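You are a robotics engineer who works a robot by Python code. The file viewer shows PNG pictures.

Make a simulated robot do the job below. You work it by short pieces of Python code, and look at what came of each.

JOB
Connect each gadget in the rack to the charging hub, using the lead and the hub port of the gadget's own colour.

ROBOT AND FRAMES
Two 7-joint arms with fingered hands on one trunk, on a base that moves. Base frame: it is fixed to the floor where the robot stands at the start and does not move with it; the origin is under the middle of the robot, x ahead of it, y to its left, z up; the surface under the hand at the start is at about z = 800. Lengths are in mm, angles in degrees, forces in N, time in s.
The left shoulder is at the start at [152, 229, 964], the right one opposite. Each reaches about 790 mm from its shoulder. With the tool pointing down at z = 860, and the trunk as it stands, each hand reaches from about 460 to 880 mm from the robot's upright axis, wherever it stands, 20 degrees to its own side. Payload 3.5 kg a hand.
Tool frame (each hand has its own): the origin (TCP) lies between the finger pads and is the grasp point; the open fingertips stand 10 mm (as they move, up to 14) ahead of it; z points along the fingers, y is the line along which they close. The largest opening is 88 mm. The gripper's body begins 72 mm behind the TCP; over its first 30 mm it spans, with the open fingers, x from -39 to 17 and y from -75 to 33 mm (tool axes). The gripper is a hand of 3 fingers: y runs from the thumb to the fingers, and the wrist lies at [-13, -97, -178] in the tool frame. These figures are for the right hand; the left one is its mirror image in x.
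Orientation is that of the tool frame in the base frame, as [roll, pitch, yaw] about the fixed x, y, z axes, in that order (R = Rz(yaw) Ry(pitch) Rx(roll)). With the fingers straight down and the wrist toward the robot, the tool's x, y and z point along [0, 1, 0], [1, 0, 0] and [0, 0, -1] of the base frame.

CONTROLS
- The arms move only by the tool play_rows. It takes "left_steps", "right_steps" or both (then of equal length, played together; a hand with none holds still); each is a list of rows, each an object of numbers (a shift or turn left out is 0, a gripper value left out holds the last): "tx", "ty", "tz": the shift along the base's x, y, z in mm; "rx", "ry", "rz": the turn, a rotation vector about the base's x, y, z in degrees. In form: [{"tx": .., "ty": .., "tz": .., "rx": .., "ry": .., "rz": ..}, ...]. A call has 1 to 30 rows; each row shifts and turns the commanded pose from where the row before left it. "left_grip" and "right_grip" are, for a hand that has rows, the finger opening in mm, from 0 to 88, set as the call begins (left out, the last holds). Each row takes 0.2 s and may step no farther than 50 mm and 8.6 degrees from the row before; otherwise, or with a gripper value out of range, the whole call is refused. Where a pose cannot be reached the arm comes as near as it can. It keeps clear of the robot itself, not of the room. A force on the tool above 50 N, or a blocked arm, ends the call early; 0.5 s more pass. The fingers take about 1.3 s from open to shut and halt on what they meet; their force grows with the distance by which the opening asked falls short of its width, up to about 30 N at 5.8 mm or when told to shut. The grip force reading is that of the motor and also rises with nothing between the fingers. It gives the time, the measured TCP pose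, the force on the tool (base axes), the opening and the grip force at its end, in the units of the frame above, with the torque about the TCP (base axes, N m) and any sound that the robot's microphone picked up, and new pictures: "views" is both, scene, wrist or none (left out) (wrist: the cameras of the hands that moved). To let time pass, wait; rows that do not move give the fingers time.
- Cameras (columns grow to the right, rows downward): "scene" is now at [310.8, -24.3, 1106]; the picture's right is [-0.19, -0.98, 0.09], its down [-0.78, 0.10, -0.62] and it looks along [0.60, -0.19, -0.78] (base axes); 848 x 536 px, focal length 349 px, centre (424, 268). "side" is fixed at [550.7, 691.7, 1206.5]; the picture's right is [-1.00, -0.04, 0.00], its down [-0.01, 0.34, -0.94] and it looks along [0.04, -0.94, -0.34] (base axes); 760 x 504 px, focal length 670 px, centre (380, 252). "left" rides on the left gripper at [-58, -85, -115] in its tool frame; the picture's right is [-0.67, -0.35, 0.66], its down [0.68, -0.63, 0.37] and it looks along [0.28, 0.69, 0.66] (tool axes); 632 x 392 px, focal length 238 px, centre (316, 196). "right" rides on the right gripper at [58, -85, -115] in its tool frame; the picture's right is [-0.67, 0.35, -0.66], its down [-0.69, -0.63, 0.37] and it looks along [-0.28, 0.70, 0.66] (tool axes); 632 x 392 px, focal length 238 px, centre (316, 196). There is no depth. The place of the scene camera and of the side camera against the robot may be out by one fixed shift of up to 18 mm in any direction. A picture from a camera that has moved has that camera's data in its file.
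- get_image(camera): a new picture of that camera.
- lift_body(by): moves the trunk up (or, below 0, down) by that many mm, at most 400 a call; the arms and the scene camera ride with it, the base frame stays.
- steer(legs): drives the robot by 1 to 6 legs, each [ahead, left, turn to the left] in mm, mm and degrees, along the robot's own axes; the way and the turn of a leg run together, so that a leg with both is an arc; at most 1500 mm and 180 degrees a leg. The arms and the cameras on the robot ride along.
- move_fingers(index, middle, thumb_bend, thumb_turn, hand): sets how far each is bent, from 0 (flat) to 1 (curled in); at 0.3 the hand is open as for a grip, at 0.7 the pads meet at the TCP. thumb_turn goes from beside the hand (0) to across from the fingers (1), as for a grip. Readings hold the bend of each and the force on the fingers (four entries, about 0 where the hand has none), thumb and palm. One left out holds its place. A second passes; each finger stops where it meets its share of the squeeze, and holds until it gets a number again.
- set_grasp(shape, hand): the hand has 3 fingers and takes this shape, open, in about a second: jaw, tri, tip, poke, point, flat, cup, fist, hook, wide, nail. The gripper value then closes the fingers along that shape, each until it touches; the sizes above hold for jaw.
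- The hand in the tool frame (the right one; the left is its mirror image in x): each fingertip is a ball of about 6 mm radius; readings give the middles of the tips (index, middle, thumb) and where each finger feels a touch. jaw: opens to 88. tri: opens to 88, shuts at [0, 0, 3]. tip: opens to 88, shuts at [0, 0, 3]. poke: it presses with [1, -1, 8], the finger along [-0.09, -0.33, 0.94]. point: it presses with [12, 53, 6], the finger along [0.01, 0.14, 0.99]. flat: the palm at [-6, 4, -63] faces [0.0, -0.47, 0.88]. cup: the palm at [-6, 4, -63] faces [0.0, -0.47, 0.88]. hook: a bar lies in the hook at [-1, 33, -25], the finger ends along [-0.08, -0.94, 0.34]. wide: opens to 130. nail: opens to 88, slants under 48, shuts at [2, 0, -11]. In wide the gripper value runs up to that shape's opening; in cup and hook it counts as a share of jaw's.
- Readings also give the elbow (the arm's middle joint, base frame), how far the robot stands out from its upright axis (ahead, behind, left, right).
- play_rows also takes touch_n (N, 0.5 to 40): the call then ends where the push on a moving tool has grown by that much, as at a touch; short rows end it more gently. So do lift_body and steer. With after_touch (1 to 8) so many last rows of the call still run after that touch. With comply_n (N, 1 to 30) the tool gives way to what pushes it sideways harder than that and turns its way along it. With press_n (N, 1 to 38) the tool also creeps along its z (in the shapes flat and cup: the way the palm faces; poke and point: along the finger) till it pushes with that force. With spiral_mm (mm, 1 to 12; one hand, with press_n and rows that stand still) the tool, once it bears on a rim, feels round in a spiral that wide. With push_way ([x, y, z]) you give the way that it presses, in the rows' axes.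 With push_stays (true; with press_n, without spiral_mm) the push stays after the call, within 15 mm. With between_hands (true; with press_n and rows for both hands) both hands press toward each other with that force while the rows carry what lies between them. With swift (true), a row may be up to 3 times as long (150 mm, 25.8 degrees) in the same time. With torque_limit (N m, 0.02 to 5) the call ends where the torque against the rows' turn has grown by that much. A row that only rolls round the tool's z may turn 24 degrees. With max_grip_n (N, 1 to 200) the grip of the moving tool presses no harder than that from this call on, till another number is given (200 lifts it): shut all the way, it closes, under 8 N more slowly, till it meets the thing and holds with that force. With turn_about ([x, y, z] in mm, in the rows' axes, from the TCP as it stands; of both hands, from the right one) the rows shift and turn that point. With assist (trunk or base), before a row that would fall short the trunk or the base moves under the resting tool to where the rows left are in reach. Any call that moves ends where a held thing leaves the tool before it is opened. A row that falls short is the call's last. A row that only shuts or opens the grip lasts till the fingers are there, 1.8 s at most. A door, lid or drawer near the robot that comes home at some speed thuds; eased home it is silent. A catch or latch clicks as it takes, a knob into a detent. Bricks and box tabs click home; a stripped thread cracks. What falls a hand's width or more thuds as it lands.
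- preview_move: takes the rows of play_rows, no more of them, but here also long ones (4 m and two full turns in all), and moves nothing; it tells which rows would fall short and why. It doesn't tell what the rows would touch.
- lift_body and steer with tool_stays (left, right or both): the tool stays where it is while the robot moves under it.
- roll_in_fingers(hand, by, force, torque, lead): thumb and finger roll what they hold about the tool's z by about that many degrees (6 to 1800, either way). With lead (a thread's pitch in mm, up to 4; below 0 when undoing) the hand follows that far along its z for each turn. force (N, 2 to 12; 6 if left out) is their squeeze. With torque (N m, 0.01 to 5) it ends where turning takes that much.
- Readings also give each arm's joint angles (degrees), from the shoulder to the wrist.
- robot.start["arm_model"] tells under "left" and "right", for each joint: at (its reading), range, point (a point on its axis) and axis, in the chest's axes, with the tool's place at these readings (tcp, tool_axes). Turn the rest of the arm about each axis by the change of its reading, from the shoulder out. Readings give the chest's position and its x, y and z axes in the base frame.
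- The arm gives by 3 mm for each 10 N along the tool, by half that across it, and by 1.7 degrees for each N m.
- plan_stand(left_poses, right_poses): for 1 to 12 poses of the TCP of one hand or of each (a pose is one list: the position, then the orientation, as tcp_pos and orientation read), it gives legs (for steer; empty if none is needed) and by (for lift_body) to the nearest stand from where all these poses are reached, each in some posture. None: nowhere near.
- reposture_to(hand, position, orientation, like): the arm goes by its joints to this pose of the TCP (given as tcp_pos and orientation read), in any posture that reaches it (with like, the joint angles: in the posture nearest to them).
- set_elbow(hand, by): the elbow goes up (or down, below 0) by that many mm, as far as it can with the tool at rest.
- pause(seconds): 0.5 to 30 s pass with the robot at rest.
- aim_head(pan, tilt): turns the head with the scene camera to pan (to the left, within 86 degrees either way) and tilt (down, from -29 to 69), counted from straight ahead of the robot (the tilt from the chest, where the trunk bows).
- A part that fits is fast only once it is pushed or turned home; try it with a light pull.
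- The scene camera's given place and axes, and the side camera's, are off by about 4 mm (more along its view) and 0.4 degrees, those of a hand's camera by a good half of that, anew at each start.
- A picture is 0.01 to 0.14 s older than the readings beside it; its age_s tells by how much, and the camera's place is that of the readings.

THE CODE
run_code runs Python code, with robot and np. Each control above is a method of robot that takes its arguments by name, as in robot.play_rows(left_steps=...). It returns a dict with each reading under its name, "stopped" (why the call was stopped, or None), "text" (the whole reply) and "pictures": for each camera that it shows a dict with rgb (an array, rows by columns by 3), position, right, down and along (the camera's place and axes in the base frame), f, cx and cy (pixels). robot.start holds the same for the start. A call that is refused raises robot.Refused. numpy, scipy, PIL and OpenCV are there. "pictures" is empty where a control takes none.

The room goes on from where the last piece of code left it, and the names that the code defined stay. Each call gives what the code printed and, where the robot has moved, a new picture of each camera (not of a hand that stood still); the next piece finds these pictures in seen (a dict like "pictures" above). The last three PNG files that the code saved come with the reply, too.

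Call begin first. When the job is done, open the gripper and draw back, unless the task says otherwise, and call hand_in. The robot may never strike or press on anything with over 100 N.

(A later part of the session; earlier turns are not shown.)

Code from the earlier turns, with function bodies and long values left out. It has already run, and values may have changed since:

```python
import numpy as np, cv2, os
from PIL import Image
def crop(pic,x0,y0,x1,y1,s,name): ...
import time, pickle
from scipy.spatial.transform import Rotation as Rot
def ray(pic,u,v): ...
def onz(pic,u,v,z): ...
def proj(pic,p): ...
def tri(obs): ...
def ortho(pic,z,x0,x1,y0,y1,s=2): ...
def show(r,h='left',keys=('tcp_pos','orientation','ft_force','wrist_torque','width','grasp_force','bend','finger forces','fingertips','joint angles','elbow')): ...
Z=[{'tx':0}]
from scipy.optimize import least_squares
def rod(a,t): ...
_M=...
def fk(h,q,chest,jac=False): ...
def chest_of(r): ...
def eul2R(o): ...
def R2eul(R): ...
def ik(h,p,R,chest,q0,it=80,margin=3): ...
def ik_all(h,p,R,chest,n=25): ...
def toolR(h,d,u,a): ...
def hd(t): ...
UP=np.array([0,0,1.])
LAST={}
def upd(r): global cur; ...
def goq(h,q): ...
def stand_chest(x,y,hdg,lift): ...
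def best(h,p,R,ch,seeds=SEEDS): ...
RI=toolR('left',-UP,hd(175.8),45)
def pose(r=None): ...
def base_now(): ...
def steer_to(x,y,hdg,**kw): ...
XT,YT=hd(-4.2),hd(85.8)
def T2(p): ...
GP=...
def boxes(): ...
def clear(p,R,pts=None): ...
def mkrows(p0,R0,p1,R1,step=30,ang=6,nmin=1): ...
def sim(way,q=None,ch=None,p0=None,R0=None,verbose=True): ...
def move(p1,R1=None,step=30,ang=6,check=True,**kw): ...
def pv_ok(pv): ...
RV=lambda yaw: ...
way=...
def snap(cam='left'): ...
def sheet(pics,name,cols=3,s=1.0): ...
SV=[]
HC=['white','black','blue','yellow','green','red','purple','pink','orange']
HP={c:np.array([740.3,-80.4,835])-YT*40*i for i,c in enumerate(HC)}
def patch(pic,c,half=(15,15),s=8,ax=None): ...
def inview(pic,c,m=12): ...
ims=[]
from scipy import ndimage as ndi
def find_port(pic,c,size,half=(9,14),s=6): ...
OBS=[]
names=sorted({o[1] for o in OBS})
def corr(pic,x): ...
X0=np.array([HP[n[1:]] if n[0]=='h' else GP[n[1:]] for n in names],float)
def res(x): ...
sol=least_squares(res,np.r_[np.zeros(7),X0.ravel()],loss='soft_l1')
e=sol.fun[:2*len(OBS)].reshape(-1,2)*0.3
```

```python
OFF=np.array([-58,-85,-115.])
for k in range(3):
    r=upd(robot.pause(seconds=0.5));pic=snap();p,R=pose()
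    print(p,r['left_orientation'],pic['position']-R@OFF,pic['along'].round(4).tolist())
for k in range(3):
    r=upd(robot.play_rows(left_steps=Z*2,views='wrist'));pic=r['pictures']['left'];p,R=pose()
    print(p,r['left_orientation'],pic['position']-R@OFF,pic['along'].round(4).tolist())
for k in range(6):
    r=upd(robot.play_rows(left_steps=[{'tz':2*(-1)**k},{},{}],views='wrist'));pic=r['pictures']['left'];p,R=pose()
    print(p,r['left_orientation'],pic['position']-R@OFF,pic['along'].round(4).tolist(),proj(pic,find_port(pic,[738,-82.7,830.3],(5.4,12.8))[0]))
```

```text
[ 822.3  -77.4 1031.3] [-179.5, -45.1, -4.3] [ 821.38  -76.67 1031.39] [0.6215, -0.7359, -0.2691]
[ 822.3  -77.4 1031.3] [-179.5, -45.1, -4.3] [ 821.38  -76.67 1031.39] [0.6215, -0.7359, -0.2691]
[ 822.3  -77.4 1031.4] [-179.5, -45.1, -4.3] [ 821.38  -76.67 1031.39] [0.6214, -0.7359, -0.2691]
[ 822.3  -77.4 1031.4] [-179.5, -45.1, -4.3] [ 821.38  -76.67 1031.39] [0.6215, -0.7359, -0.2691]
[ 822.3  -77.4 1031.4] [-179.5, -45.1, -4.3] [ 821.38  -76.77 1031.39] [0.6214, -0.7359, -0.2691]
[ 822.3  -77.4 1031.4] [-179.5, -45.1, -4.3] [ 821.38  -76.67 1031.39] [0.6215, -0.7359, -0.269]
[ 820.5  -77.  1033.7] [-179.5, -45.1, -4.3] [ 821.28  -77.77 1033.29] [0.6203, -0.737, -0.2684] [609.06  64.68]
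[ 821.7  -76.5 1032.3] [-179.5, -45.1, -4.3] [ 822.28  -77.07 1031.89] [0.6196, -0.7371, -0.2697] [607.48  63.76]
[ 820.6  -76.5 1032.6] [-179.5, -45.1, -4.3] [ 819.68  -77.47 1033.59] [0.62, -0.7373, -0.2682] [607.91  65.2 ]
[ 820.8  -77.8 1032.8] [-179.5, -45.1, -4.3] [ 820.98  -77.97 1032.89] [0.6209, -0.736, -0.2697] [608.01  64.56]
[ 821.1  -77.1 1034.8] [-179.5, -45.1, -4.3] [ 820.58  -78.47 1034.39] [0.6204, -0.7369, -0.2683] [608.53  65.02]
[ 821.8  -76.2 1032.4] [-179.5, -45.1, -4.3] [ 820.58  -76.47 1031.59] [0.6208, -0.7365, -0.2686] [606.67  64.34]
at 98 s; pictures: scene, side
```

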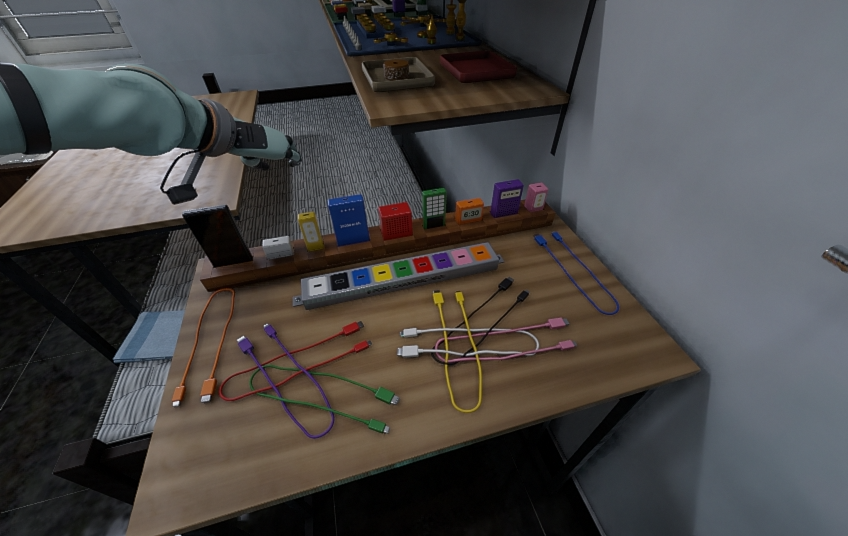

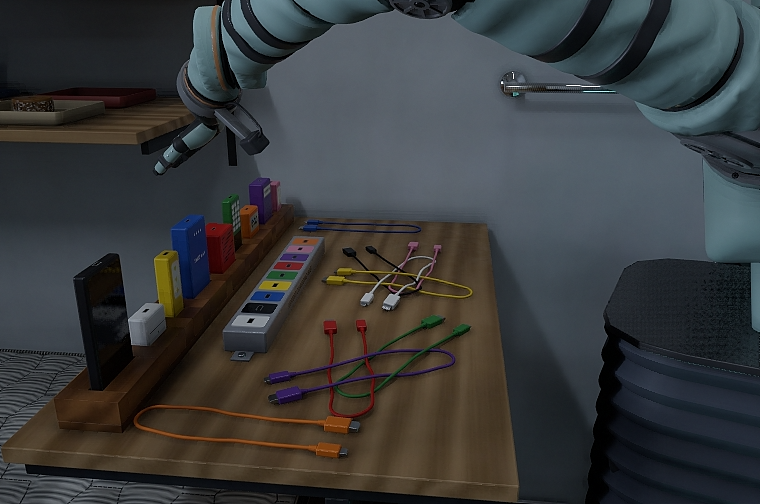

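```python
XP={n:X for n,X in zip(names,sol.x[7:].reshape(-1,3))}
XP['gblack']=np.array([855,66,961.]);XP['gpink']=np.array([808,-583,887.])
CL=sol.x[:7].copy()
def detect_all(pics,XP,thr=0.6):
    O=[]
    for i,pic0 in enumerate(pics):
        pic=corr(pic0,CL)
        for n,p0 in XP.items():
            v=pic['position']-p0;dist=np.linalg.norm(v)
            if inview(pic,p0,15) and dist<420 and v[2]/dist>0.3:
                P_,sc=find_port(pic,p0,(5.4,12.8) if n[0]=='h' else (3.2,9),half=(8,12) if n[0]=='h' else (6,11))
                if sc>thr and np.linalg.norm(proj(pic,P_)-proj(pic,p0))<(3 if n not in('gblack','gpink') else 6): O.append((i,n,proj(pic,P_)))
    return O
GN=['g'+c for c in GP]
def model(x):
    hx,hy,hz,th,pit,gx=x[:6];ex,ey=hd(th),hd(th+90);X={}
    for i,c in enumerate(HC): X['h'+c]=np.array([hx,hy,hz])-ey*pit*i
    for i,n in enumerate(GN): X[n]=ex*(gx+x[6+3*i])+ey*x[7+3*i]+UP*x[8+3*i]
    return X
def BA(pics,OBS):
    g0=np.array([[0,T2(XP[n])[1],XP[n][2]] for n in GN])
    m0=np.r_[738.3,-82.7,830.3,-4.2,40,848.3,g0.ravel()];nm=len(m0);N=len(pics)
    def res(x):
        X=model(x[7:7+nm]);d=x[7+nm:].reshape(N,6)
        pp=[corr(corr(p,x[:7]),d[i]) for i,p in enumerate(pics)]
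        e=[proj(pp[i],X[n])-uv for i,n,uv in OBS]
        g=x[13:7+nm].reshape(-1,3)-g0
        return np.r_[np.ravel(e)/0.15,x[:3]/2.,x[3:6]/0.25,x[6]/0.1,(g/[0.5,10,10]).ravel(),(d/[.6,.6,.6,.07,.07,.07]).ravel()]
    s=least_squares(res,np.r_[CL,m0,np.zeros(6*N)],loss='soft_l1')
    e=s.fun[:2*len(OBS)].reshape(-1,2)*0.15
    cov=np.linalg.pinv(s.jac.T@s.jac);sd=np.sqrt(np.diag(cov))
    print('rms',e.std(0),'cam',s.x[:7],'sd',sd[:7],'\nmodel',s.x[7:13],sd[7:13]);print(s.x[7+nm:].reshape(N,6).std(0))
    return s.x[:7],model(s.x[7:7+nm]),s.x[7:13],sd[13:7+nm].reshape(-1,3)
OBS=detect_all(SV,XP);print({n:sum(o[1]==n for o in OBS) for n in XP})
CL,XP,hm,sd=BA(SV,OBS)
for i,n in enumerate(GN): print(n,XP[n],T2(XP[n]),sd[i])
```

```text
{'gblue': 6, 'ggreen': 3, 'gorange': 3, 'gpurple': 2, 'gred': 5, 'gwhite': 5, 'gyellow': 4, 'hblack': 6, 'hblue': 6, 'hgreen': 8, 'horange': 5, 'hpink': 5, 'hpurple': 6, 'hred': 8, 'hwhite': 6, 'hyellow': 7, 'gblack': 1, 'gpink': 1}
rms [0.06 0.07] cam [ 1.44 -0.04  1.05 -0.14  0.04 -0.15  0.01] sd [1.04 0.63 1.38 0.08 0.07 0.08 0.09] 
model [738.21 -82.11 830.75  -4.19  40.05 847.55] [0.71 1.05 1.46 0.09 0.07 0.83]
[0.39 0.31 0.38 0.03 0.03 0.02]
gblack [854.52  64.08 960.87] [847.53 126.49 960.87] [0.5  1.23 1.53]
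gwhite [847.93 -24.59 868.61] [847.45  37.57 868.61] [0.28 1.21 1.42]
gyellow [843.02 -93.36 915.7 ] [847.59 -31.37 915.7 ] [0.32 1.22 1.4 ]
gblue [ 837.38 -169.94  935.83] [ 847.57 -108.15  935.83] [0.26 1.21 1.37]
gred [ 830.67 -261.61  895.58] [ 847.6  -200.07  895.58] [0.26 1.26 1.4 ]
ggreen [ 824.65 -344.24  922.68] [ 847.65 -282.92  922.68] [0.32 1.32 1.42]
gorange [ 818.68 -423.86  880.6 ] [ 847.53 -362.76  880.6 ] [0.33 1.42 1.46]
gpurple [ 812.48 -508.95  910.6 ] [ 847.57 -448.07  910.6 ] [0.46 1.59 1.5 ]
gpink [ 807.13 -582.35  890.57] [ 847.61 -521.67  890.57] [0.5  1.79 1.56]
at 98 s; pictures: none, as the robot has not moved
```

```python
np.set_printoptions(precision=1)
pickle.dump(dict(XP=XP,CL=CL),open('cal.pkl','wb'))
for n in XP:
    if n[0]=='g': GP[n[1:]]=XP[n]
# commanded pose tracking
CMD=[(pose()[0]+corr(LAST['left'],np.zeros(7))['position']-pose()[1]@OFF)/2,pose()[1]]
def apply_rows(rows):
    for row in rows:
        CMD[0]=CMD[0]+np.array([row.get(k,0) for k in('tx','ty','tz')])
        CMD[1]=Rot.from_rotvec(np.radians([row.get(k,0) for k in('rx','ry','rz')])).as_matrix()@CMD[1]
def resync(w=1.0):
    p,R=pose();CMD[0]=CMD[0]+(p-CMD[0])*w
    CMD[1]=Rot.from_rotvec(Rot.from_matrix(R@CMD[1].T).as_rotvec()*w).as_matrix()@CMD[1]
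def dev():
    p,R=pose();return p-CMD[0],np.degrees(Rot.from_matrix(R@CMD[1].T).as_rotvec())
def move(p1,R1=None,step=30,ang=6,check=True,hold=0,nmin=1,**kw):
    p0,R0=CMD;R1=R0 if R1 is None else R1
    rows=mkrows(p0,R0,p1,R1,step,ang,nmin)+[{'tx':0}]*hold
    for i in range(0,len(rows),30):
        rr=rows[i:i+30]
        if check:
            pv=robot.preview_move(left_steps=rr)
            if not pv_ok(pv): raise RuntimeError('preview: '+pv['text'][:500])
        r=upd(robot.play_rows(left_steps=rr,**kw))
        if r['stopped']: print('STOPPED',r['stopped']);resync();break
        apply_rows(rr)
    return r
RP=lambda th,a=45: toolR('left',hd(th),UP,a)
way=[(np.array([700,0,1030.]),RI),(np.array([620,120,950.]),RP(176,0)),(np.array([600,125,860.]),RP(176)),(np.array([625,113,806.]),RP(176))]
sim(way)
```

```text
[ 700.    0. 1030.] q [ 126.  100. -121.  124.   76.  -26.  -13.] err 0.1 elb [ 451.  345. 1240.] (111.4, 'black', 'h11')
   [620. 120. 950.] q [ 124.  110. -130.  110.  154.  -61.  -54.] err 0.1 elb [ 419.  377. 1216.] (111.4, 'black', 'h11')
   [600. 125. 860.] q [  25.   55.    0.   74.  161. -144.   15.] err 31.4 elb [ 464.  341. 1020.] (59.5, 'table', 'h12')
   [625. 113. 806.] q [  37.   51.  -12.   57.  161. -145.    6.] err 31.4 elb [488. 264. 959.] (5.5, 'table', 'h12')
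at 98 s; pictures: none, as the robot has not moved
```

```python
def family(p,R,ch,q3s=(-20,-50,-80,-110,-135),h='left'):
    m=_M[h];out=[]
    for q3 in q3s:
        for s6 in (1,-1):
            for s5 in (-100,0,100):
                q=np.array([95,60,q3,90,s5,s6*80,50 if s6>0 else 0.]);ok=False
                for k in range(40):
                    pp,RR,pts,J=fk(h,q,ch,True)
                    e=np.r_[p-pp,Rot.from_matrix(R@RR.T).as_rotvec()*200];n=np.linalg.norm(e)
                    if n<0.3: ok=True;break
                    J[:,2]=0;q=q+np.degrees(J.T@np.linalg.solve(J@J.T+100*np.eye(6),e*min(1,120/n)))
                q=(q+180)%360-180
                if ok and np.sign(q[5])==s6 and q[3]>0:
                    out.append((np.min(np.minimum(q-m['rg'][:,0],m['rg'][:,1]-q)),q,pts));break
    return out
ch=chest_of(cur)
for nm,(p,R) in {'oA':([630,113,808],RP(176)),'oA35':([630,113,808],RP(176,35)),'v176':([630,50,900],RP(176,0)),'-150':([600,-200,808],RP(-150)),'-120':([600,-200,808],RP(-120)),'-90':([600,-250,808],RP(-90)),'hO':([715,-402,860],RI),'gO':([819,-424,905],RI),'hW':([738,-82,860],RI)}.items():
    print(nm)
    for mg,q,pts in family(np.array(p,float),R,ch): print('   ',int(mg),q.round(),pts[3].round())
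```

```text
oA
    24 [  40.   54.  -20.   55. -125.  140.   72.] [496. 267. 974.]
    1 [  40.   54.  -20.   55.  163. -140.   -0.] [496. 267. 974.]
    43 [ 48.  64. -50.  56. -90. 121.  78.] [ 513.  279. 1022.]
    -8 [  48.   64.  -50.   56.  172. -121.  -19.] [ 513.  279. 1022.]
    53 [ 62.  69. -80.  56. -66. 110.  75.] [ 530.  271. 1063.]
    -10 [  62.   69.  -80.   56. -175. -110.  -33.] [ 530.  271. 1063.]
    37 [  76.   68. -110.   56.  -45.  105.   68.] [ 546.  249. 1096.]
    5 [  76.   68. -110.   56. -159. -105.  -46.] [ 546.  249. 1096.]
    12 [  86.   63. -135.   56.  -28.  104.   59.] [ 558.  218. 1117.]
    12 [  86.   63. -135.   56. -142. -104.  -55.] [ 558.  218. 1117.]
oA35
    41 [  34.   60.  -20.   68. -112.  123.   82.] [481. 299. 984.]
    11 [  34.   60.  -20.   68.  153. -123.  -13.] [481. 298. 984.]
    59 [ 45.  71. -50.  68. -82. 104.  85.] [ 500.  309. 1043.]
    0 [  45.   71.  -50.   68.  164. -104.  -30.] [ 500.  309. 1043.]
    66 [ 62.  76. -80.  69. -60.  94.  80.] [ 518.  298. 1088.]
    -11 [ 62.  76. -80.  69. 176. -94. -43.] [ 518.  298. 1088.]
    37 [  79.   75. -110.   69.  -42.   88.   73.] [ 535.  274. 1124.]
    -5 [  79.   75. -110.   69. -170.  -88.  -56.] [ 535.  274. 1124.]
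    12 [  92.   70. -135.   68.  -24.   87.   63.] [ 549.  242. 1149.]
    10 [  92.   70. -135.   68. -154.  -87.  -67.] [ 549.  242. 1149.]
v176
    35 [ 30.  82. -20. 108. -93.  75. 114.] [ 460.  362. 1076.]
    35 [ 30.  82. -20. 108. 129. -75. -24.] [ 460.  362. 1076.]
    34 [ 50.  93. -50. 109. -75.  58. 112.] [ 468.  358. 1144.]
    27 [ 50.  93. -50. 109. 137. -58. -37.] [ 468.  358. 1144.]
    33 [ 74.  96. -80. 110. -65.  51. 108.] [ 472.  348. 1178.]
    21 [ 74.  96. -80. 110. 142. -51. -45.] [ 472.  348. 1178.]
    34 [ 100.   96. -110.  110.  -55.   45.  103.] [ 476.  336. 1207.]
    15 [ 100.   96. -110.  110.  148.  -45.  -53.] [ 476.  336. 1207.]
    12 [ 120.   92. -135.  109.  -42.   40.   95.] [ 481.  318. 1235.]
    5 [ 120.   92. -135.  109.  158.  -40.  -64.] [ 481.  318. 1235.]
-150
    14 [  40.   28.  -20.   81. -121.   80.  157.] [471. 158. 898.]
    51 [ 40.  28. -20.  81. 105. -80.  23.] [471. 158. 898.]
    8 [ 52.  45. -50.  81. -86.  53. 164.] [522. 194. 971.]
    41 [ 52.  45. -50.  81. 122. -53.  12.] [522. 194. 971.]
    19 [ 69.  53. -80.  82. -48.  35. 152.] [ 555.  187. 1044.]
    14 [ 69.  53. -80.  82. 150. -35. -10.] [ 555.  187. 1044.]
    37 [  88.   51. -110.   82.    2.   30.  118.] [ 571.  150. 1108.]
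    1 [  88.   51. -110.   82. -163.  -30.  -46.] [ 571.  150. 1108.]
    12 [ 101.   43. -135.   81.   40.   39.   89.] [ 570.   97. 1152.]
    12 [ 101.   43. -135.   81. -119.  -39.  -71.] [ 570.   97. 1152.]
-120
    15 [  28.   28.  -20.  102. -148.   63. -157.] [420. 193. 864.]
    41 [ 28.  28. -20. 102.  66. -63.  57.] [420. 193. 864.]
    24 [  44.   50.  -50.  103. -140.   36. -121.] [500. 238. 958.]
    40 [ 44.  50. -50. 103.  59. -36.  77.] [500. 238. 958.]
    5 [  65.   59.  -80.  104. -158.   20.  -77.] [ 544.  224. 1042.]
    40 [ 65.  59. -80. 104.  32. -20. 113.] [ 544.  224. 1042.]
    13 [  87.   57. -110.  104.  150.   20.  -10.] [ 567.  181. 1114.]
    -7 [  87.   57. -110.  104.  -20.  -20. -180.] [ 567.  181. 1114.]
    12 [ 104.   48. -135.  103.  123.   33.   26.] [ 569.  116. 1169.]
    12 [ 104.   48. -135.  103.  -40.  -33. -137.] [ 569.  116. 1169.]
-90
    5 [  23.    4.  -20.  106.  158.   72. -129.] [343. 102. 827.]
    27 [ 23.   4. -20. 106.  18. -72.  91.] [343. 102. 827.]
    0 [ 42.  33. -50. 107. 164.  71. -87.] [475. 170. 904.]
    37 [ 42.  33. -50. 107.  23. -71. 133.] [476. 170. 904.]
    -2 [ 66.  44. -80. 107. 166.  69. -54.] [ 546.  157. 1006.]
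    8 [ 66.  44. -80. 107.  24. -69. 163.] [ 546.  157. 1006.]
    -2 [  90.   42. -110.  107.  167.   66.  -24.] [ 569.  101. 1102.]
    3 [  90.   42. -110.  107.   23.  -66. -168.] [ 569.  101. 1102.]
    -2 [ 109.   30. -135.  106.  167.   64.    5.] [ 549.   19. 1175.]
    12 [ 109.   30. -135.  106.   21.  -64. -140.] [ 549.   19. 1175.]
hO
    -12 [ 69.  -3. -20.  48. 177.  52. 121.] [458. -51. 974.]
    20 [ 69.  -3. -20.  48.  24. -52. -31.] [458. -51. 974.]
    -1 [  77.    8.  -50.   48. -165.   47.  143.] [ 496.  -31. 1009.]
    31 [ 77.   8. -50.  48.  39. -47. -12.] [ 497.  -31. 1009.]
    5 [  88.   14.  -80.   49. -148.   37.  166.] [ 517.  -32. 1062.]
    37 [ 88.  14. -80.  49.  51. -37.   5.] [ 517.  -32. 1062.]
    3 [ 101.   13. -110.   49. -135.   25. -169.] [ 512.  -53. 1114.]
    35 [ 101.   13. -110.   49.   58.  -25.   24.] [ 511.  -53. 1113.]
    12 [ 110.    7. -135.   48. -130.   13. -140.] [ 488.  -81. 1143.]
    12 [ 110.    7. -135.   48.   56.  -13.   46.] [ 488.  -81. 1143.]
gO
hW
    11 [  33.   47.  -20.  105. -153.   60.  117.] [471. 255. 932.]
    39 [ 33.  47. -20. 105.  60. -60. -31.] [471. 255. 932.]
    14 [  50.   66.  -50.  106. -150.   40.  150.] [ 514.  284. 1033.]
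    38 [ 50.  66. -50. 106.  51. -40. -10.] [ 514.  284. 1033.]
    -7 [  71.   73.  -80.  106. -160.   29. -180.] [ 536.  271. 1105.]
    37 [ 71.  73. -80. 106.  34. -29.  15.] [ 536.  271. 1106.]
    37 [  93.   72. -110.  106.    8.  -24.   51.] [ 549.  240. 1165.]
    12 [ 110.   64. -135.  106.  149.   28. -104.] [ 553.  192. 1214.]
    12 [ 110.   64. -135.  106.  -17.  -28.   90.] [ 553.  192. 1214.]
at 98 s; pictures: none, as the robot has not moved
```

```python
def C(pic=None): return corr(LAST['left'] if pic is None else pic,CL)
def orth(pic,c,half,s,name=None,ax=None,grid=0,gamma=0.75):
    im,W=patch(pic,c,half,s,ax or (np.array([1.,0,0]),np.array([0,1.,0])))
    im=((im/255.)**gamma*255).astype(np.uint8)
    if grid:
        for x in np.arange(np.ceil((c[0]-half[0])/grid)*grid,c[0]+half[0],grid):
            v=int((c[0]+half[0]-x)*s);cv2.line(im,(0,v),(12,v),(255,255,0),1);cv2.putText(im,'%d'%x,(14,v+4),0,0.45,(255,255,0),1)
        for y in np.arange(np.ceil((c[1]-half[1])/grid)*grid,c[1]+half[1],grid):
            u=int((c[1]+half[1]-y)*s);cv2.line(im,(u,0),(u,12),(255,255,0),1);cv2.putText(im,'%d'%y,(u-15,26),0,0.45,(255,255,0),1)
            for x in np.arange(np.ceil((c[0]-half[0])/grid)*grid,c[0]+half[0],grid):
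                cv2.drawMarker(im,(u,int((c[0]+half[0]-x)*s)),(255,255,0),cv2.MARKER_CROSS,5,1)
    if name: Image.fromarray(im).save(name)
    return im
way=[(np.array([720,-80,1030.]),RI),(np.array([620,-250,930.]),RV(65)),(np.array([600,-290,900.]),RV(65)),(np.array([620,50,900.]),RV(75))]
print(sim(way))
HV=[]
for i,(p1,R1) in enumerate(way):
    r=move(p1,R1,hold=2);print(dev(),cur['left_joint angles'])
    if i>=1: HV.append(snap())
orth(C(HV[1]),[580,-340,804],(130,170),4.5,'a.png',grid=50)
orth(C(HV[2]),[590,0,804],(140,180),4.3,'b.png',grid=50)
```

```text
[ 720.  -80. 1030.] q [ 122.   83. -116.  116.   64.  -27.    8.] err 0.3 elb [ 503.  274. 1259.] (107.3, 'blue', 'h12')
   [ 620. -250.  930.] q [ 112.   42. -102.  100.   84.  -73.  114.] err 0.3 elb [ 554.   67. 1219.] (107.3, 'blue', 'h12')
   [ 600. -290.  900.] q [ 110.   33. -102.   93.   83.  -73.  117.] err 0.3 elb [ 546.   22. 1197.] (92.5, 'hub', 'h12')
   [620.  50. 900.] q [ 106.   96. -116.  137.   60.  -65.  110.] err 0.3 elb [ 475.  333. 1216.] (92.5, 'hub', 'h12')
(array([ 106.2,   95.9, -115.5,  136.9,   60.3,  -64.8,  110.1]), np.float64(0.2798078873273151), (92.5, 'hub', 'h12'))
(array([0.2, 0.6, 1.3]), array([-0.3, -0.3, -0.2])) [122.0, 84.9, -114.7, 117.4, 65.0, -27.5, 7.0]
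(array([-0.4, -0.5, -1.1]), array([ 0. , -0.1, -0. ])) [112.5, 42.7, -101.7, 101.1, 83.7, -73.1, 114.7]
(array([ 1.5,  1.5, -1.6]), array([ 0.1, -0.2, -0. ])) [110.1, 33.5, -101.7, 94.5, 82.0, -74.0, 118.2]
(array([ 1.6, -1.5, -0.5]), array([-0.1, -0.1,  0.2])) [104.5, 96.5, -113.4, 137.5, 60.3, -65.4, 110.2]
at 109 s; pictures: scene, left, side, a.png, b.png
```

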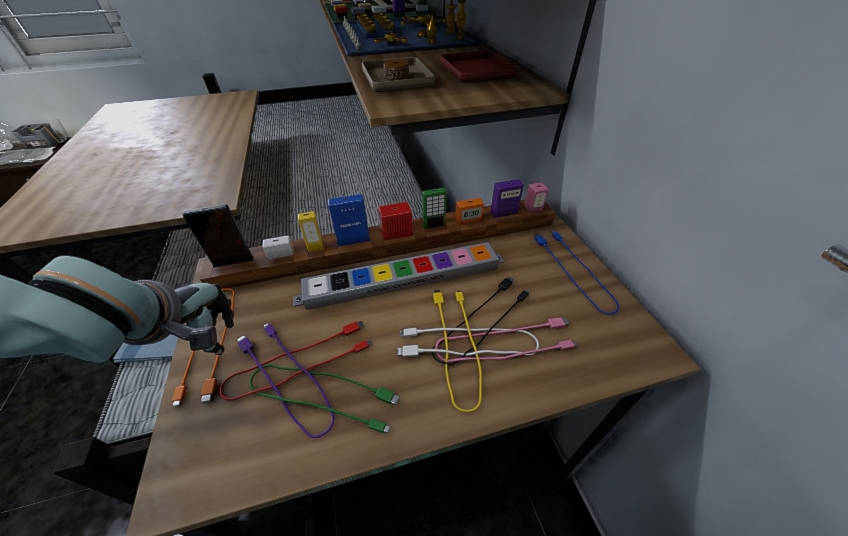

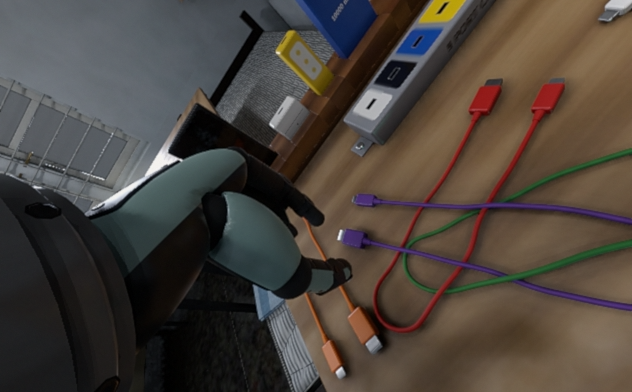

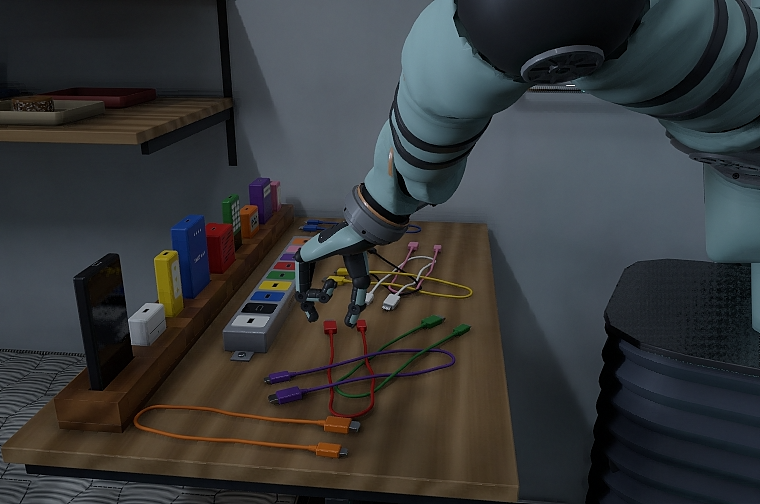

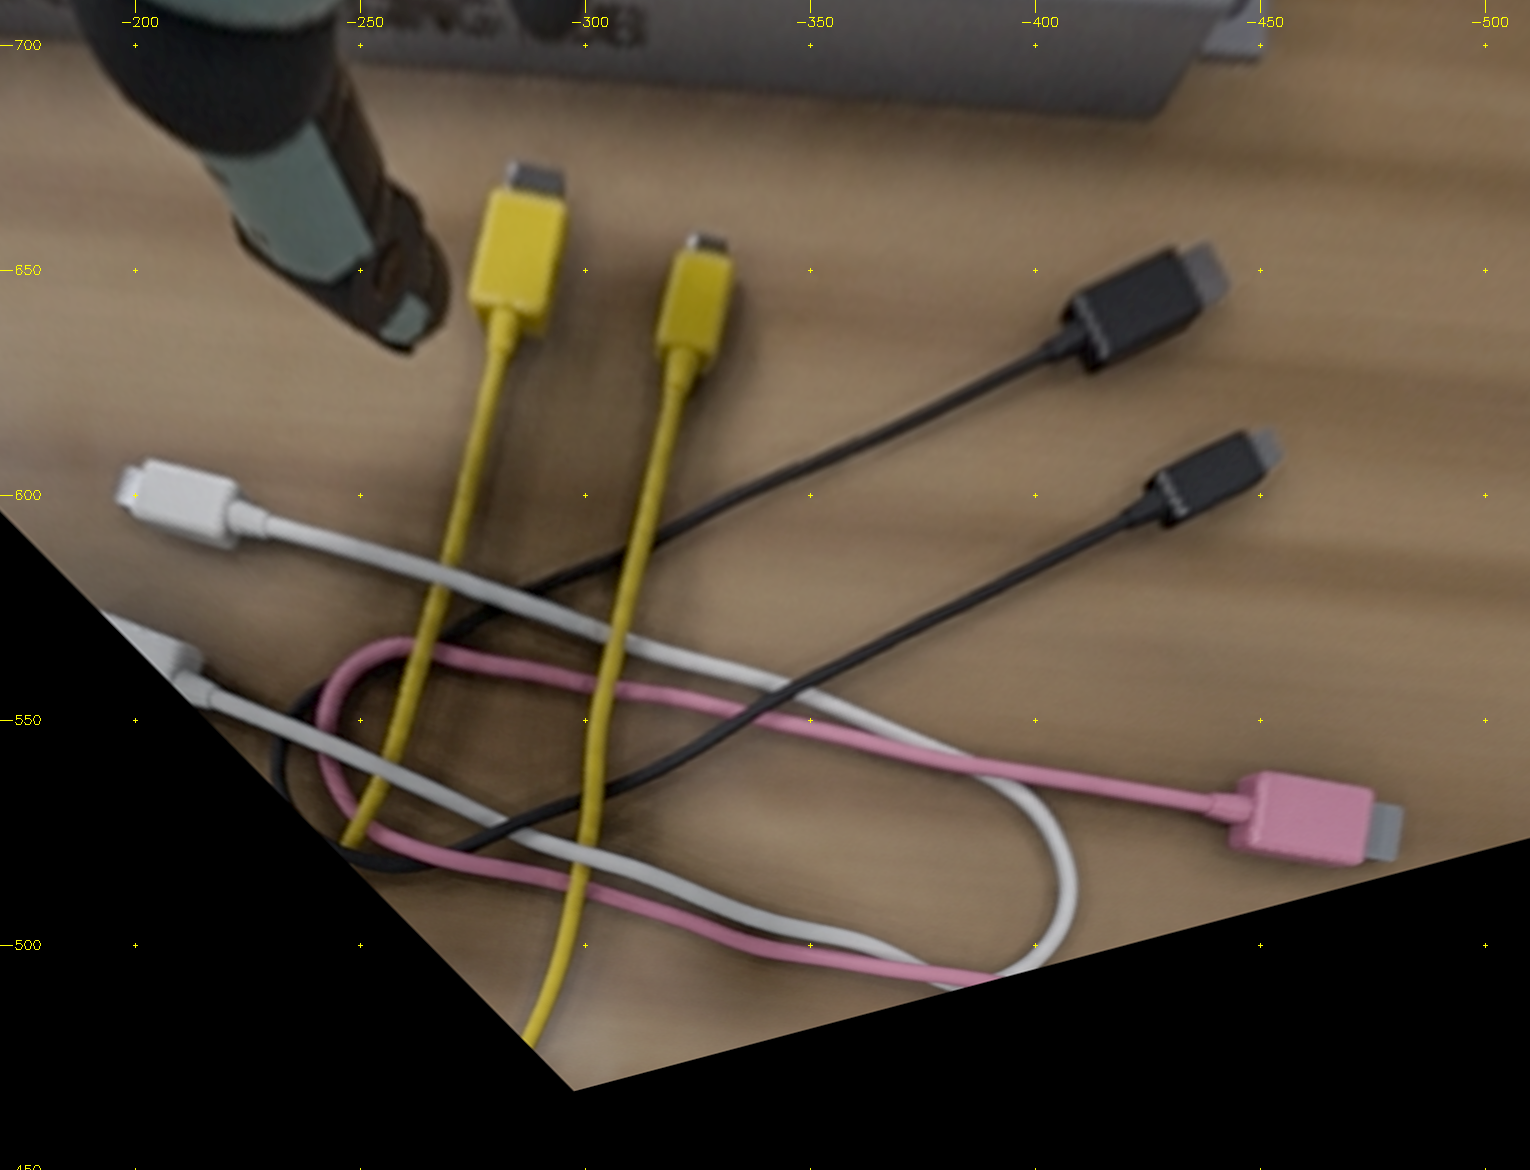

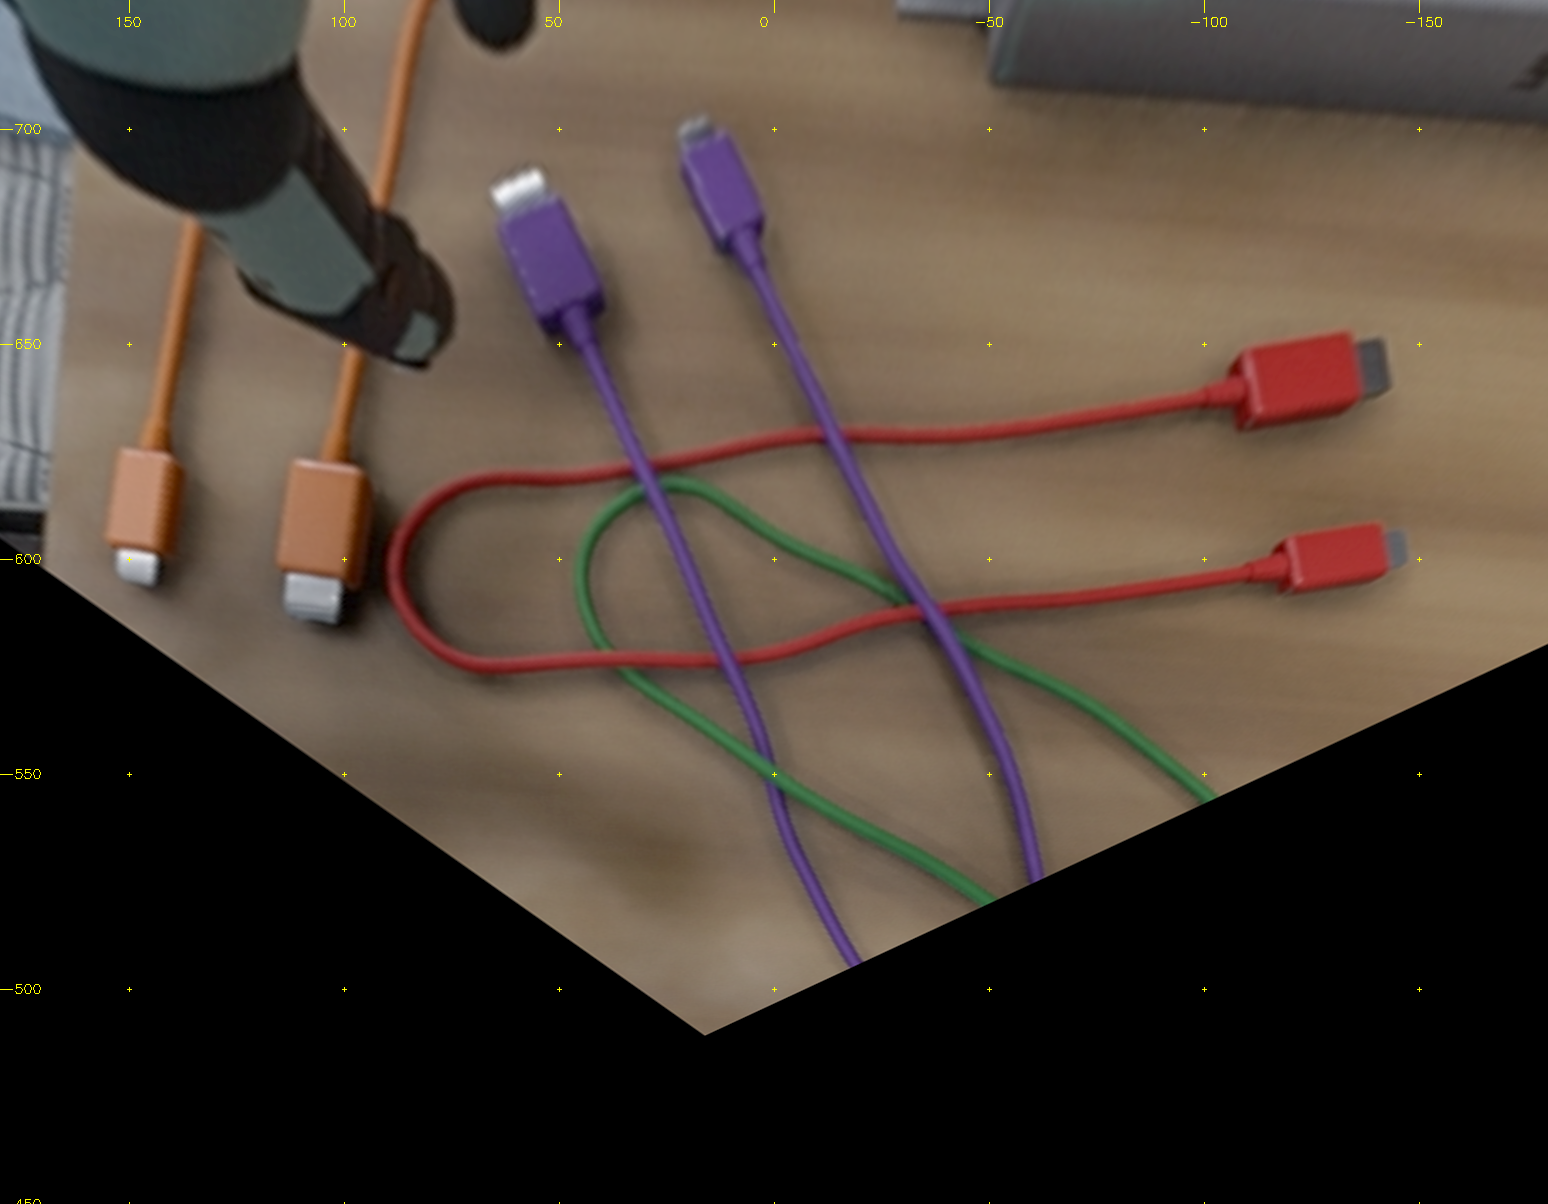

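```python
DIM={'A':np.array([25,18,9,10,12,4.5]),'C':np.array([22,13,8,6.5,8.3,2.5])}  # Lb,Wb,Tb,Lm,Wm,Tm
def pboxes(dim):
    Lb,Wb,Tb,Lm,Wm,Tm=dim
    return [(np.array([-Lb,-Wb/2,-Tb/2]),np.array([0,Wb/2,Tb/2])),(np.array([0,-Wm/2,-Tm/2]),np.array([Lm,Wm/2,Tm/2])),(np.array([-Lb-9,-2.4,-2.4]),np.array([-Lb,2.4,2.4]))]
def corners(lo,hi): return np.array([[x,y,z] for x in(lo[0],hi[0]) for y in(lo[1],hi[1]) for z in(lo[2],hi[2])])
FACES=[[0,1,3,2],[4,6,7,5],[0,4,5,1],[2,3,7,6],[0,2,6,4],[1,5,7,3]]
SS=8
def render(pic,o,A,dim,roi):
    # painter's algorithm with face ids; A columns: d,w,u
    x0,y0,x1,y1=roi;idm=np.zeros(((y1-y0)*SS,(x1-x0)*SS),np.uint8)
    cam=(pic['position']-o)@A;B=pboxes(dim)
    order=[1,0,2] if cam[0]<-dim[0] else ([2,0,1] if cam[0]>0 else [1,2,0])
    for b in order:
        lo,hi=B[b];uv=(proj(pic,o+corners(lo,hi)@A.T)-[x0,y0])*SS-0.5
        for f,idx in enumerate(FACES):
            k=f//2
            if (f%2==0 and cam[k]<lo[k]) or (f%2==1 and cam[k]>hi[k]):
                cv2.fillConvexPoly(idm,np.round(uv[idx]*16).astype(np.int32),1+b*3+(k if b<2 else 0),cv2.LINE_8,4)
    cov=np.stack([cv2.resize((idm==i).astype(np.float32),(x1-x0,y1-y0),interpolation=cv2.INTER_AREA) for i in range(1,8)],-1)
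    return cov
def roi_of(pic,o,A,dim,m=8):
    uv=proj(pic,o+np.vstack([corners(*b) for b in pboxes(dim)])@A.T);Hh,Ww=pic['rgb'].shape[:2]
    return (int(max(0,uv[:,0].min()-m)),int(max(0,uv[:,1].min()-m)),int(min(Ww,uv[:,0].max()+m)),int(min(Hh,uv[:,1].max()+m)))
def overlay(pic,o,A,dim,s=8,m=14,extra=None,gamma=0.75,lines=True):
    x0,y0,x1,y1=roi_of(pic,o,A,dim,m)
    im=cv2.resize(((pic['rgb'][y0:y1,x0:x1]/255.)**gamma*255).astype(np.uint8),None,fx=s,fy=s,interpolation=cv2.INTER_CUBIC)
    cam=(pic['position']-o)@A
    if lines:
      for (lo,hi),col in zip(pboxes(dim)[:2],((0,255,255),(255,0,255))):
        uv=(proj(pic,o+corners(lo,hi)@A.T)-[x0,y0])*s-0.5
        for f,idx in enumerate(FACES):
            k=f//2
            if (f%2==0 and cam[k]<lo[k]) or (f%2==1 and cam[k]>hi[k]): cv2.polylines(im,[np.round(uv[idx]).astype(np.int32)],True,col,1)
    for pl in (extra or []):
        uv=(proj(pic,pl)-[x0,y0])*s-0.5;cv2.polylines(im,[np.round(uv).astype(np.int32)],True,(0,255,0),1)
    return im
def fit(pics,fun,x0,sig,steps,blurs=(2.0,1.2,0.7,0.7),masks=None,verbose=False):
    # fun(x,i)->(o,A,dim)
    x=np.array(x0,float);x0=x.copy();sig=np.array(sig,float)
    for bl in blurs:
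        for outer in range(3):
            JT=np.diag(1/sig**2);g=-(x-x0)/sig**2;cost=0
            for i,pic in enumerate(pics):
                o,A,dim=fun(x,i);roi=roi_of(pic,o,A,dim,int(6+2*bl))
                I=np.sqrt(pic['rgb'][roi[1]:roi[3],roi[0]:roi[2]].astype(np.float32)*255)
                eb=np.sqrt(max(bl**2-0.49,0))
                if eb>0: I=cv2.GaussianBlur(I,(0,0),eb)
                bz=lambda c: cv2.GaussianBlur(c,(0,0),bl)
                cov=bz(render(pic,o,A,dim,roi));tot=cov.sum(2)
                ok=np.ones_like(tot) if masks is None or masks[i] is None else masks[i][roi[1]:roi[3],roi[0]:roi[2]].astype(np.float32)
                out=(tot<0.03).astype(np.float32)*ok
                sg=1.0+bl*0.6
                bg=(cv2.GaussianBlur(I*out[...,None],(0,0),sg)+1e-3*cv2.GaussianBlur(I*out[...,None],(0,0),8))/(cv2.GaussianBlur(out,(0,0),sg)+1e-3*cv2.GaussianBlur(out,(0,0),8)+1e-9)[...,None]
                sel=(tot>0.01)&(ok>0);M=cov[sel];Y=(I-bg*(1-tot[...,None]))[sel]
                w=np.ones(len(M));mean=np.median(I[tot>0.5],0) if (tot>0.5).any() else np.zeros(3)
                for _ in range(3):
                    col=np.linalg.solve((M.T*w)@M+0.05*np.eye(7),(M.T*w)@Y+0.05*mean)
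                    e=Y-M@col;w=1/(1+(e**2).sum(1)/20**2)
                Js=[]
                for k in range(len(x)):
                    dx=np.zeros(len(x));dx[k]=steps[k];a1=fun(x+dx,i);a2=fun(x-dx,i)
                    if all(np.allclose(u_,v_) for u_,v_ in zip(a1,a2)): Js.append(np.zeros(e.size));continue
                    dc=bz(render(pic,*a1,roi)-render(pic,*a2,roi))[sel]/(2*steps[k])
                    Js.append((dc@col-bg[sel]*dc.sum(1)[:,None]).ravel())
                J=np.array(Js).T;ww=np.repeat(w,3)/(25*bl/0.7)**2
                JT=JT+(J.T*ww)@J;g=g+(J.T*ww)@e.ravel();cost+=np.median(np.linalg.norm(e,axis=1))
            x=x+np.linalg.solve(JT,g)
        if verbose: print(bl,x,cost/len(pics))
    return x,np.sqrt(np.diag(np.linalg.inv(JT)))
def flatA(th): return np.column_stack([hd(th),hd(th+90),UP])
def measure(pics,typ,x,y,th):
    n=len(pics)
    fun=lambda v,i:(np.array([v[0],v[1],v[2]])+v[10+3*i:13+3*i],flatA(v[3]),v[4:10])
    v,sd=fit(pics,fun,np.r_[x,y,804,th,DIM[typ],np.zeros(3*n)],np.r_[5,5,5,10,[2]*6,[0.6]*(3*n)],np.r_[.3,.3,.3,1,[.4]*6,[.3]*(3*n)])
    print(typ,v[:10],sd[:10]);return [overlay(p,*fun(v,i),s=6) for i,p in enumerate(pics)]
t0=time.time()
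ims=measure([C(p) for p in (SV[4],SV[5],SV[7],HV[0],HV[1])],'A',664,-287,-10)
ims+=measure([C(p) for p in (SV[4],SV[5],SV[6],HV[0],HV[1])],'C',651,-326,-10)
ims+=measure([C(p) for p in (SV[0],SV[8],SV[9],HV[2])],'A',643,-133,-81)
print(time.time()-t0)
sheet(ims,'a.png',3,0.8)
```

```text
A [ 663.6 -288.8  804.7  -12.2   25.1   16.8    6.4    8.4   12.5    1.3] [0.3 0.3 0.4 0.1 0.1 0.1 0.1 0.2 0.3 0.5]
C [ 652.2 -327.3  802.2  -11.5   21.8   12.8    6.7    6.3    8.     0.5] [0.3 0.3 0.4 0.1 0.1 0.1 0.2 0.2 0.3 0.2]
A [ 643.6 -133.1  804.7  -80.3   25.4   16.     6.2    8.4   11.8    3.5] [0.3 0.4 0.5 0.1 0.1 0.1 0.1 0.3 0.3 0.6]
27.808630228042603
at 109 s; pictures: none, as the robot has not moved
```

View /workdir/runs/start0/a.png

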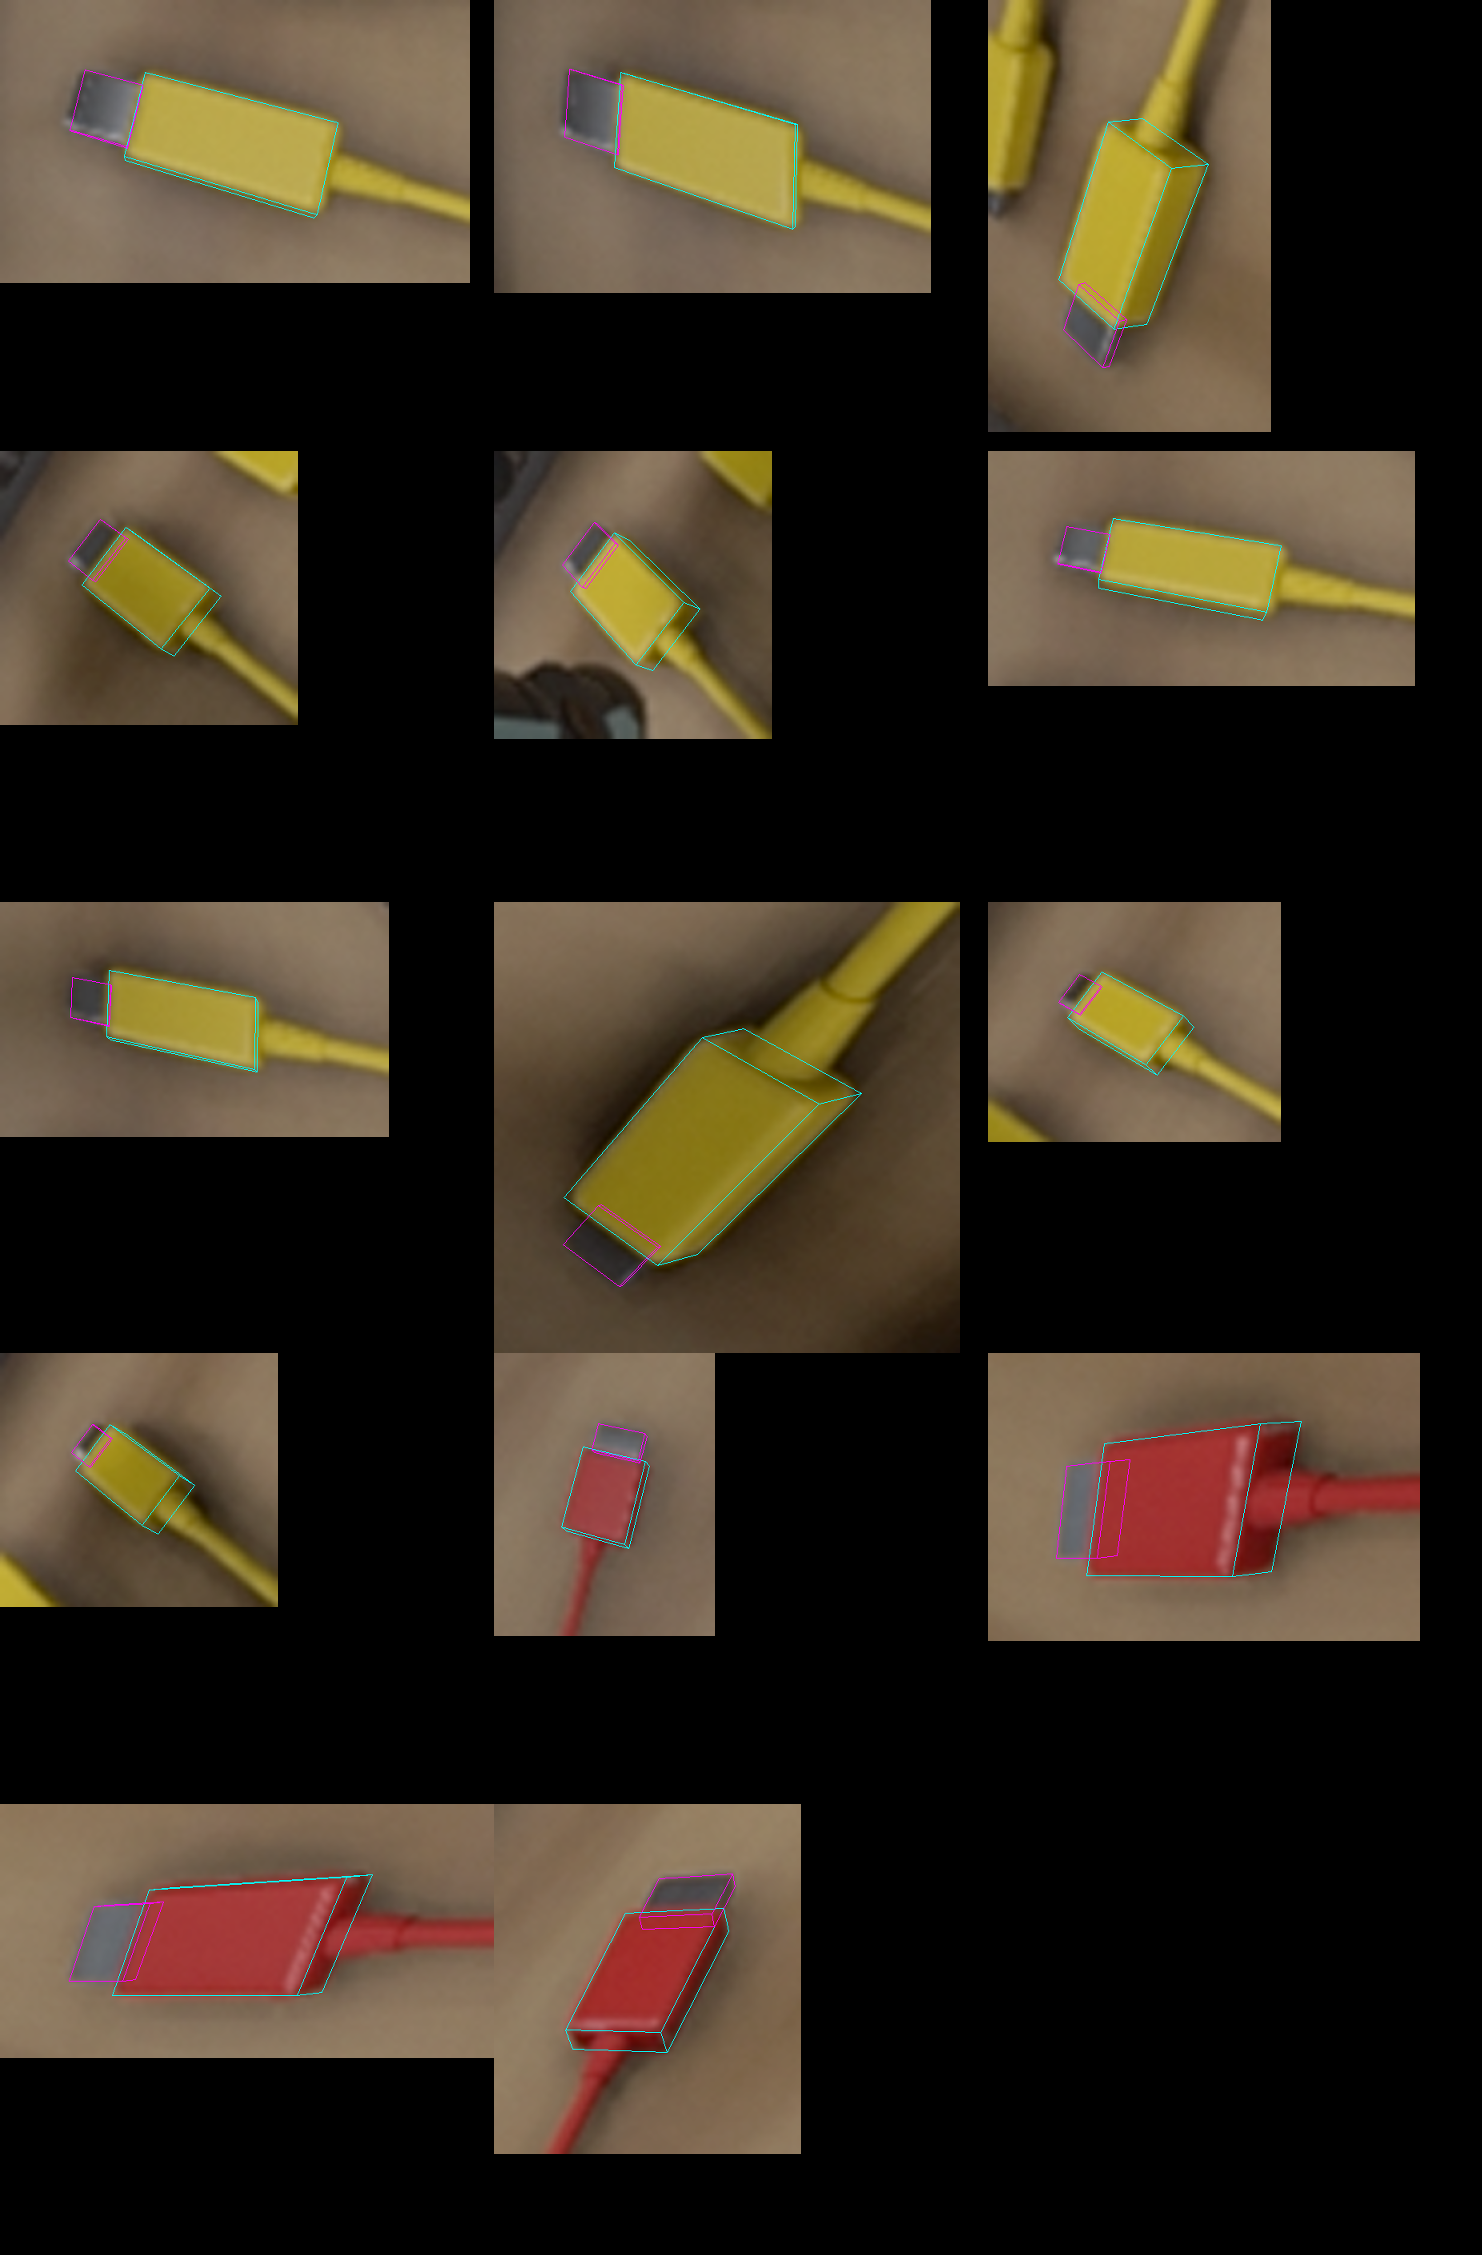

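```python
DIM={'A':np.array([25.3,16.6,7.0,8.7,12,3.8]),'C':np.array([21.8,12.6,6.5,6.4,8.1,2.2])}
TIP=np.array([0,0,3.])
def grasp_pose(o,th,typ,a=45,z=806.,back=None):
    R=RP(th,a);g=np.array([o[0],o[1],z])-hd(th)*(DIM[typ][0]/2+0.5 if back is None else back)
    return g-R@TIP,R
def ins_pose(port,h=25): return np.array(port)+UP*h-RI@TIP,RI
def stand_ok(x,y,hdg):
    Rz=rod([0,0,1],np.radians(hdg));c=np.array([x,y,0.])
    pts=T2(np.array([c+Rz@np.array(v) for v in ([215,80,0],[215,-80,0],[170,150,0],[170,-150,0],[250,150,0],[250,-150,0],[130,-372,0],[-30,-372,0])]))
    return pts[:4,0].max()<385 and pts[6:,0].max()<390 and pts[:,1].min()>-545 and x>=25 and np.hypot(x-462,y-158)>330
def stand_score(poses,st,lift=150):
    c=stand_chest(*st,lift);sc=1e9;m=_M['left']
    sh=fk('left',[90,60,-80,90,0,0,0],c)[2][1]
    for p,R in poses:
        d=np.linalg.norm(p+R@[13,-97,-178]-sh)
        if d>572 or d<270: return -99
    for p,R in poses:
        b=-99
        for s in ([70,55,-70,95,60,-60,50],[50,45,-50,100,30,-60,120],[100,50,-100,90,120,-80,0]):
            q,e,pts=ik('left',p,R,c,s,it=30)
            if e<0.5 and q[5]<0 and pts[3][2]>900:
                mg=np.minimum(q-m['rg'][:,0],m['rg'][:,1]-q);mg[3]=min(144-q[3],q[3]-20)*1.5
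                b=max(b,min(mg.min(),abs(q[5])+10))
                if b>30: break
        sc=min(sc,b)
        if sc<0: break
    return sc
def find_stand(poses,n=5,lift=150,xs=(30,90,150),ys=(-200,-120,-40,60,160),hs=(20,0,-20,-40,-60)):
    out=[]
    for x in xs:
        for y in ys:
            for h_ in hs:
                if stand_ok(x,y,h_): out.append((round(stand_score(poses,(x,y,h_),lift)),(x,y,h_)))
    out.sort(key=lambda t:-t[0]);return out[:n]
t0=time.time()
gp=grasp_pose([643.6,-133.1],-80.3,'A')
print(find_stand([gp,ins_pose(XP['hred'])]),time.time()-t0)
print(find_stand([gp,ins_pose(XP['hred']),ins_pose(XP['gred'])]),time.time()-t0)
```

```text
[(40, (90, -120, -20)), (40, (150, -120, 0)), (38, (90, -40, -20)), (37, (30, -120, -20)), (34, (30, -40, -20))] 1.116389513015747
[(37, (90, -120, -20)), (36, (150, -120, 0)), (32, (90, -40, -20)), (31, (150, -40, -20)), (25, (30, -40, -40))] 2.493955135345459
at 109 s; pictures: none, as the robot has not moved
```

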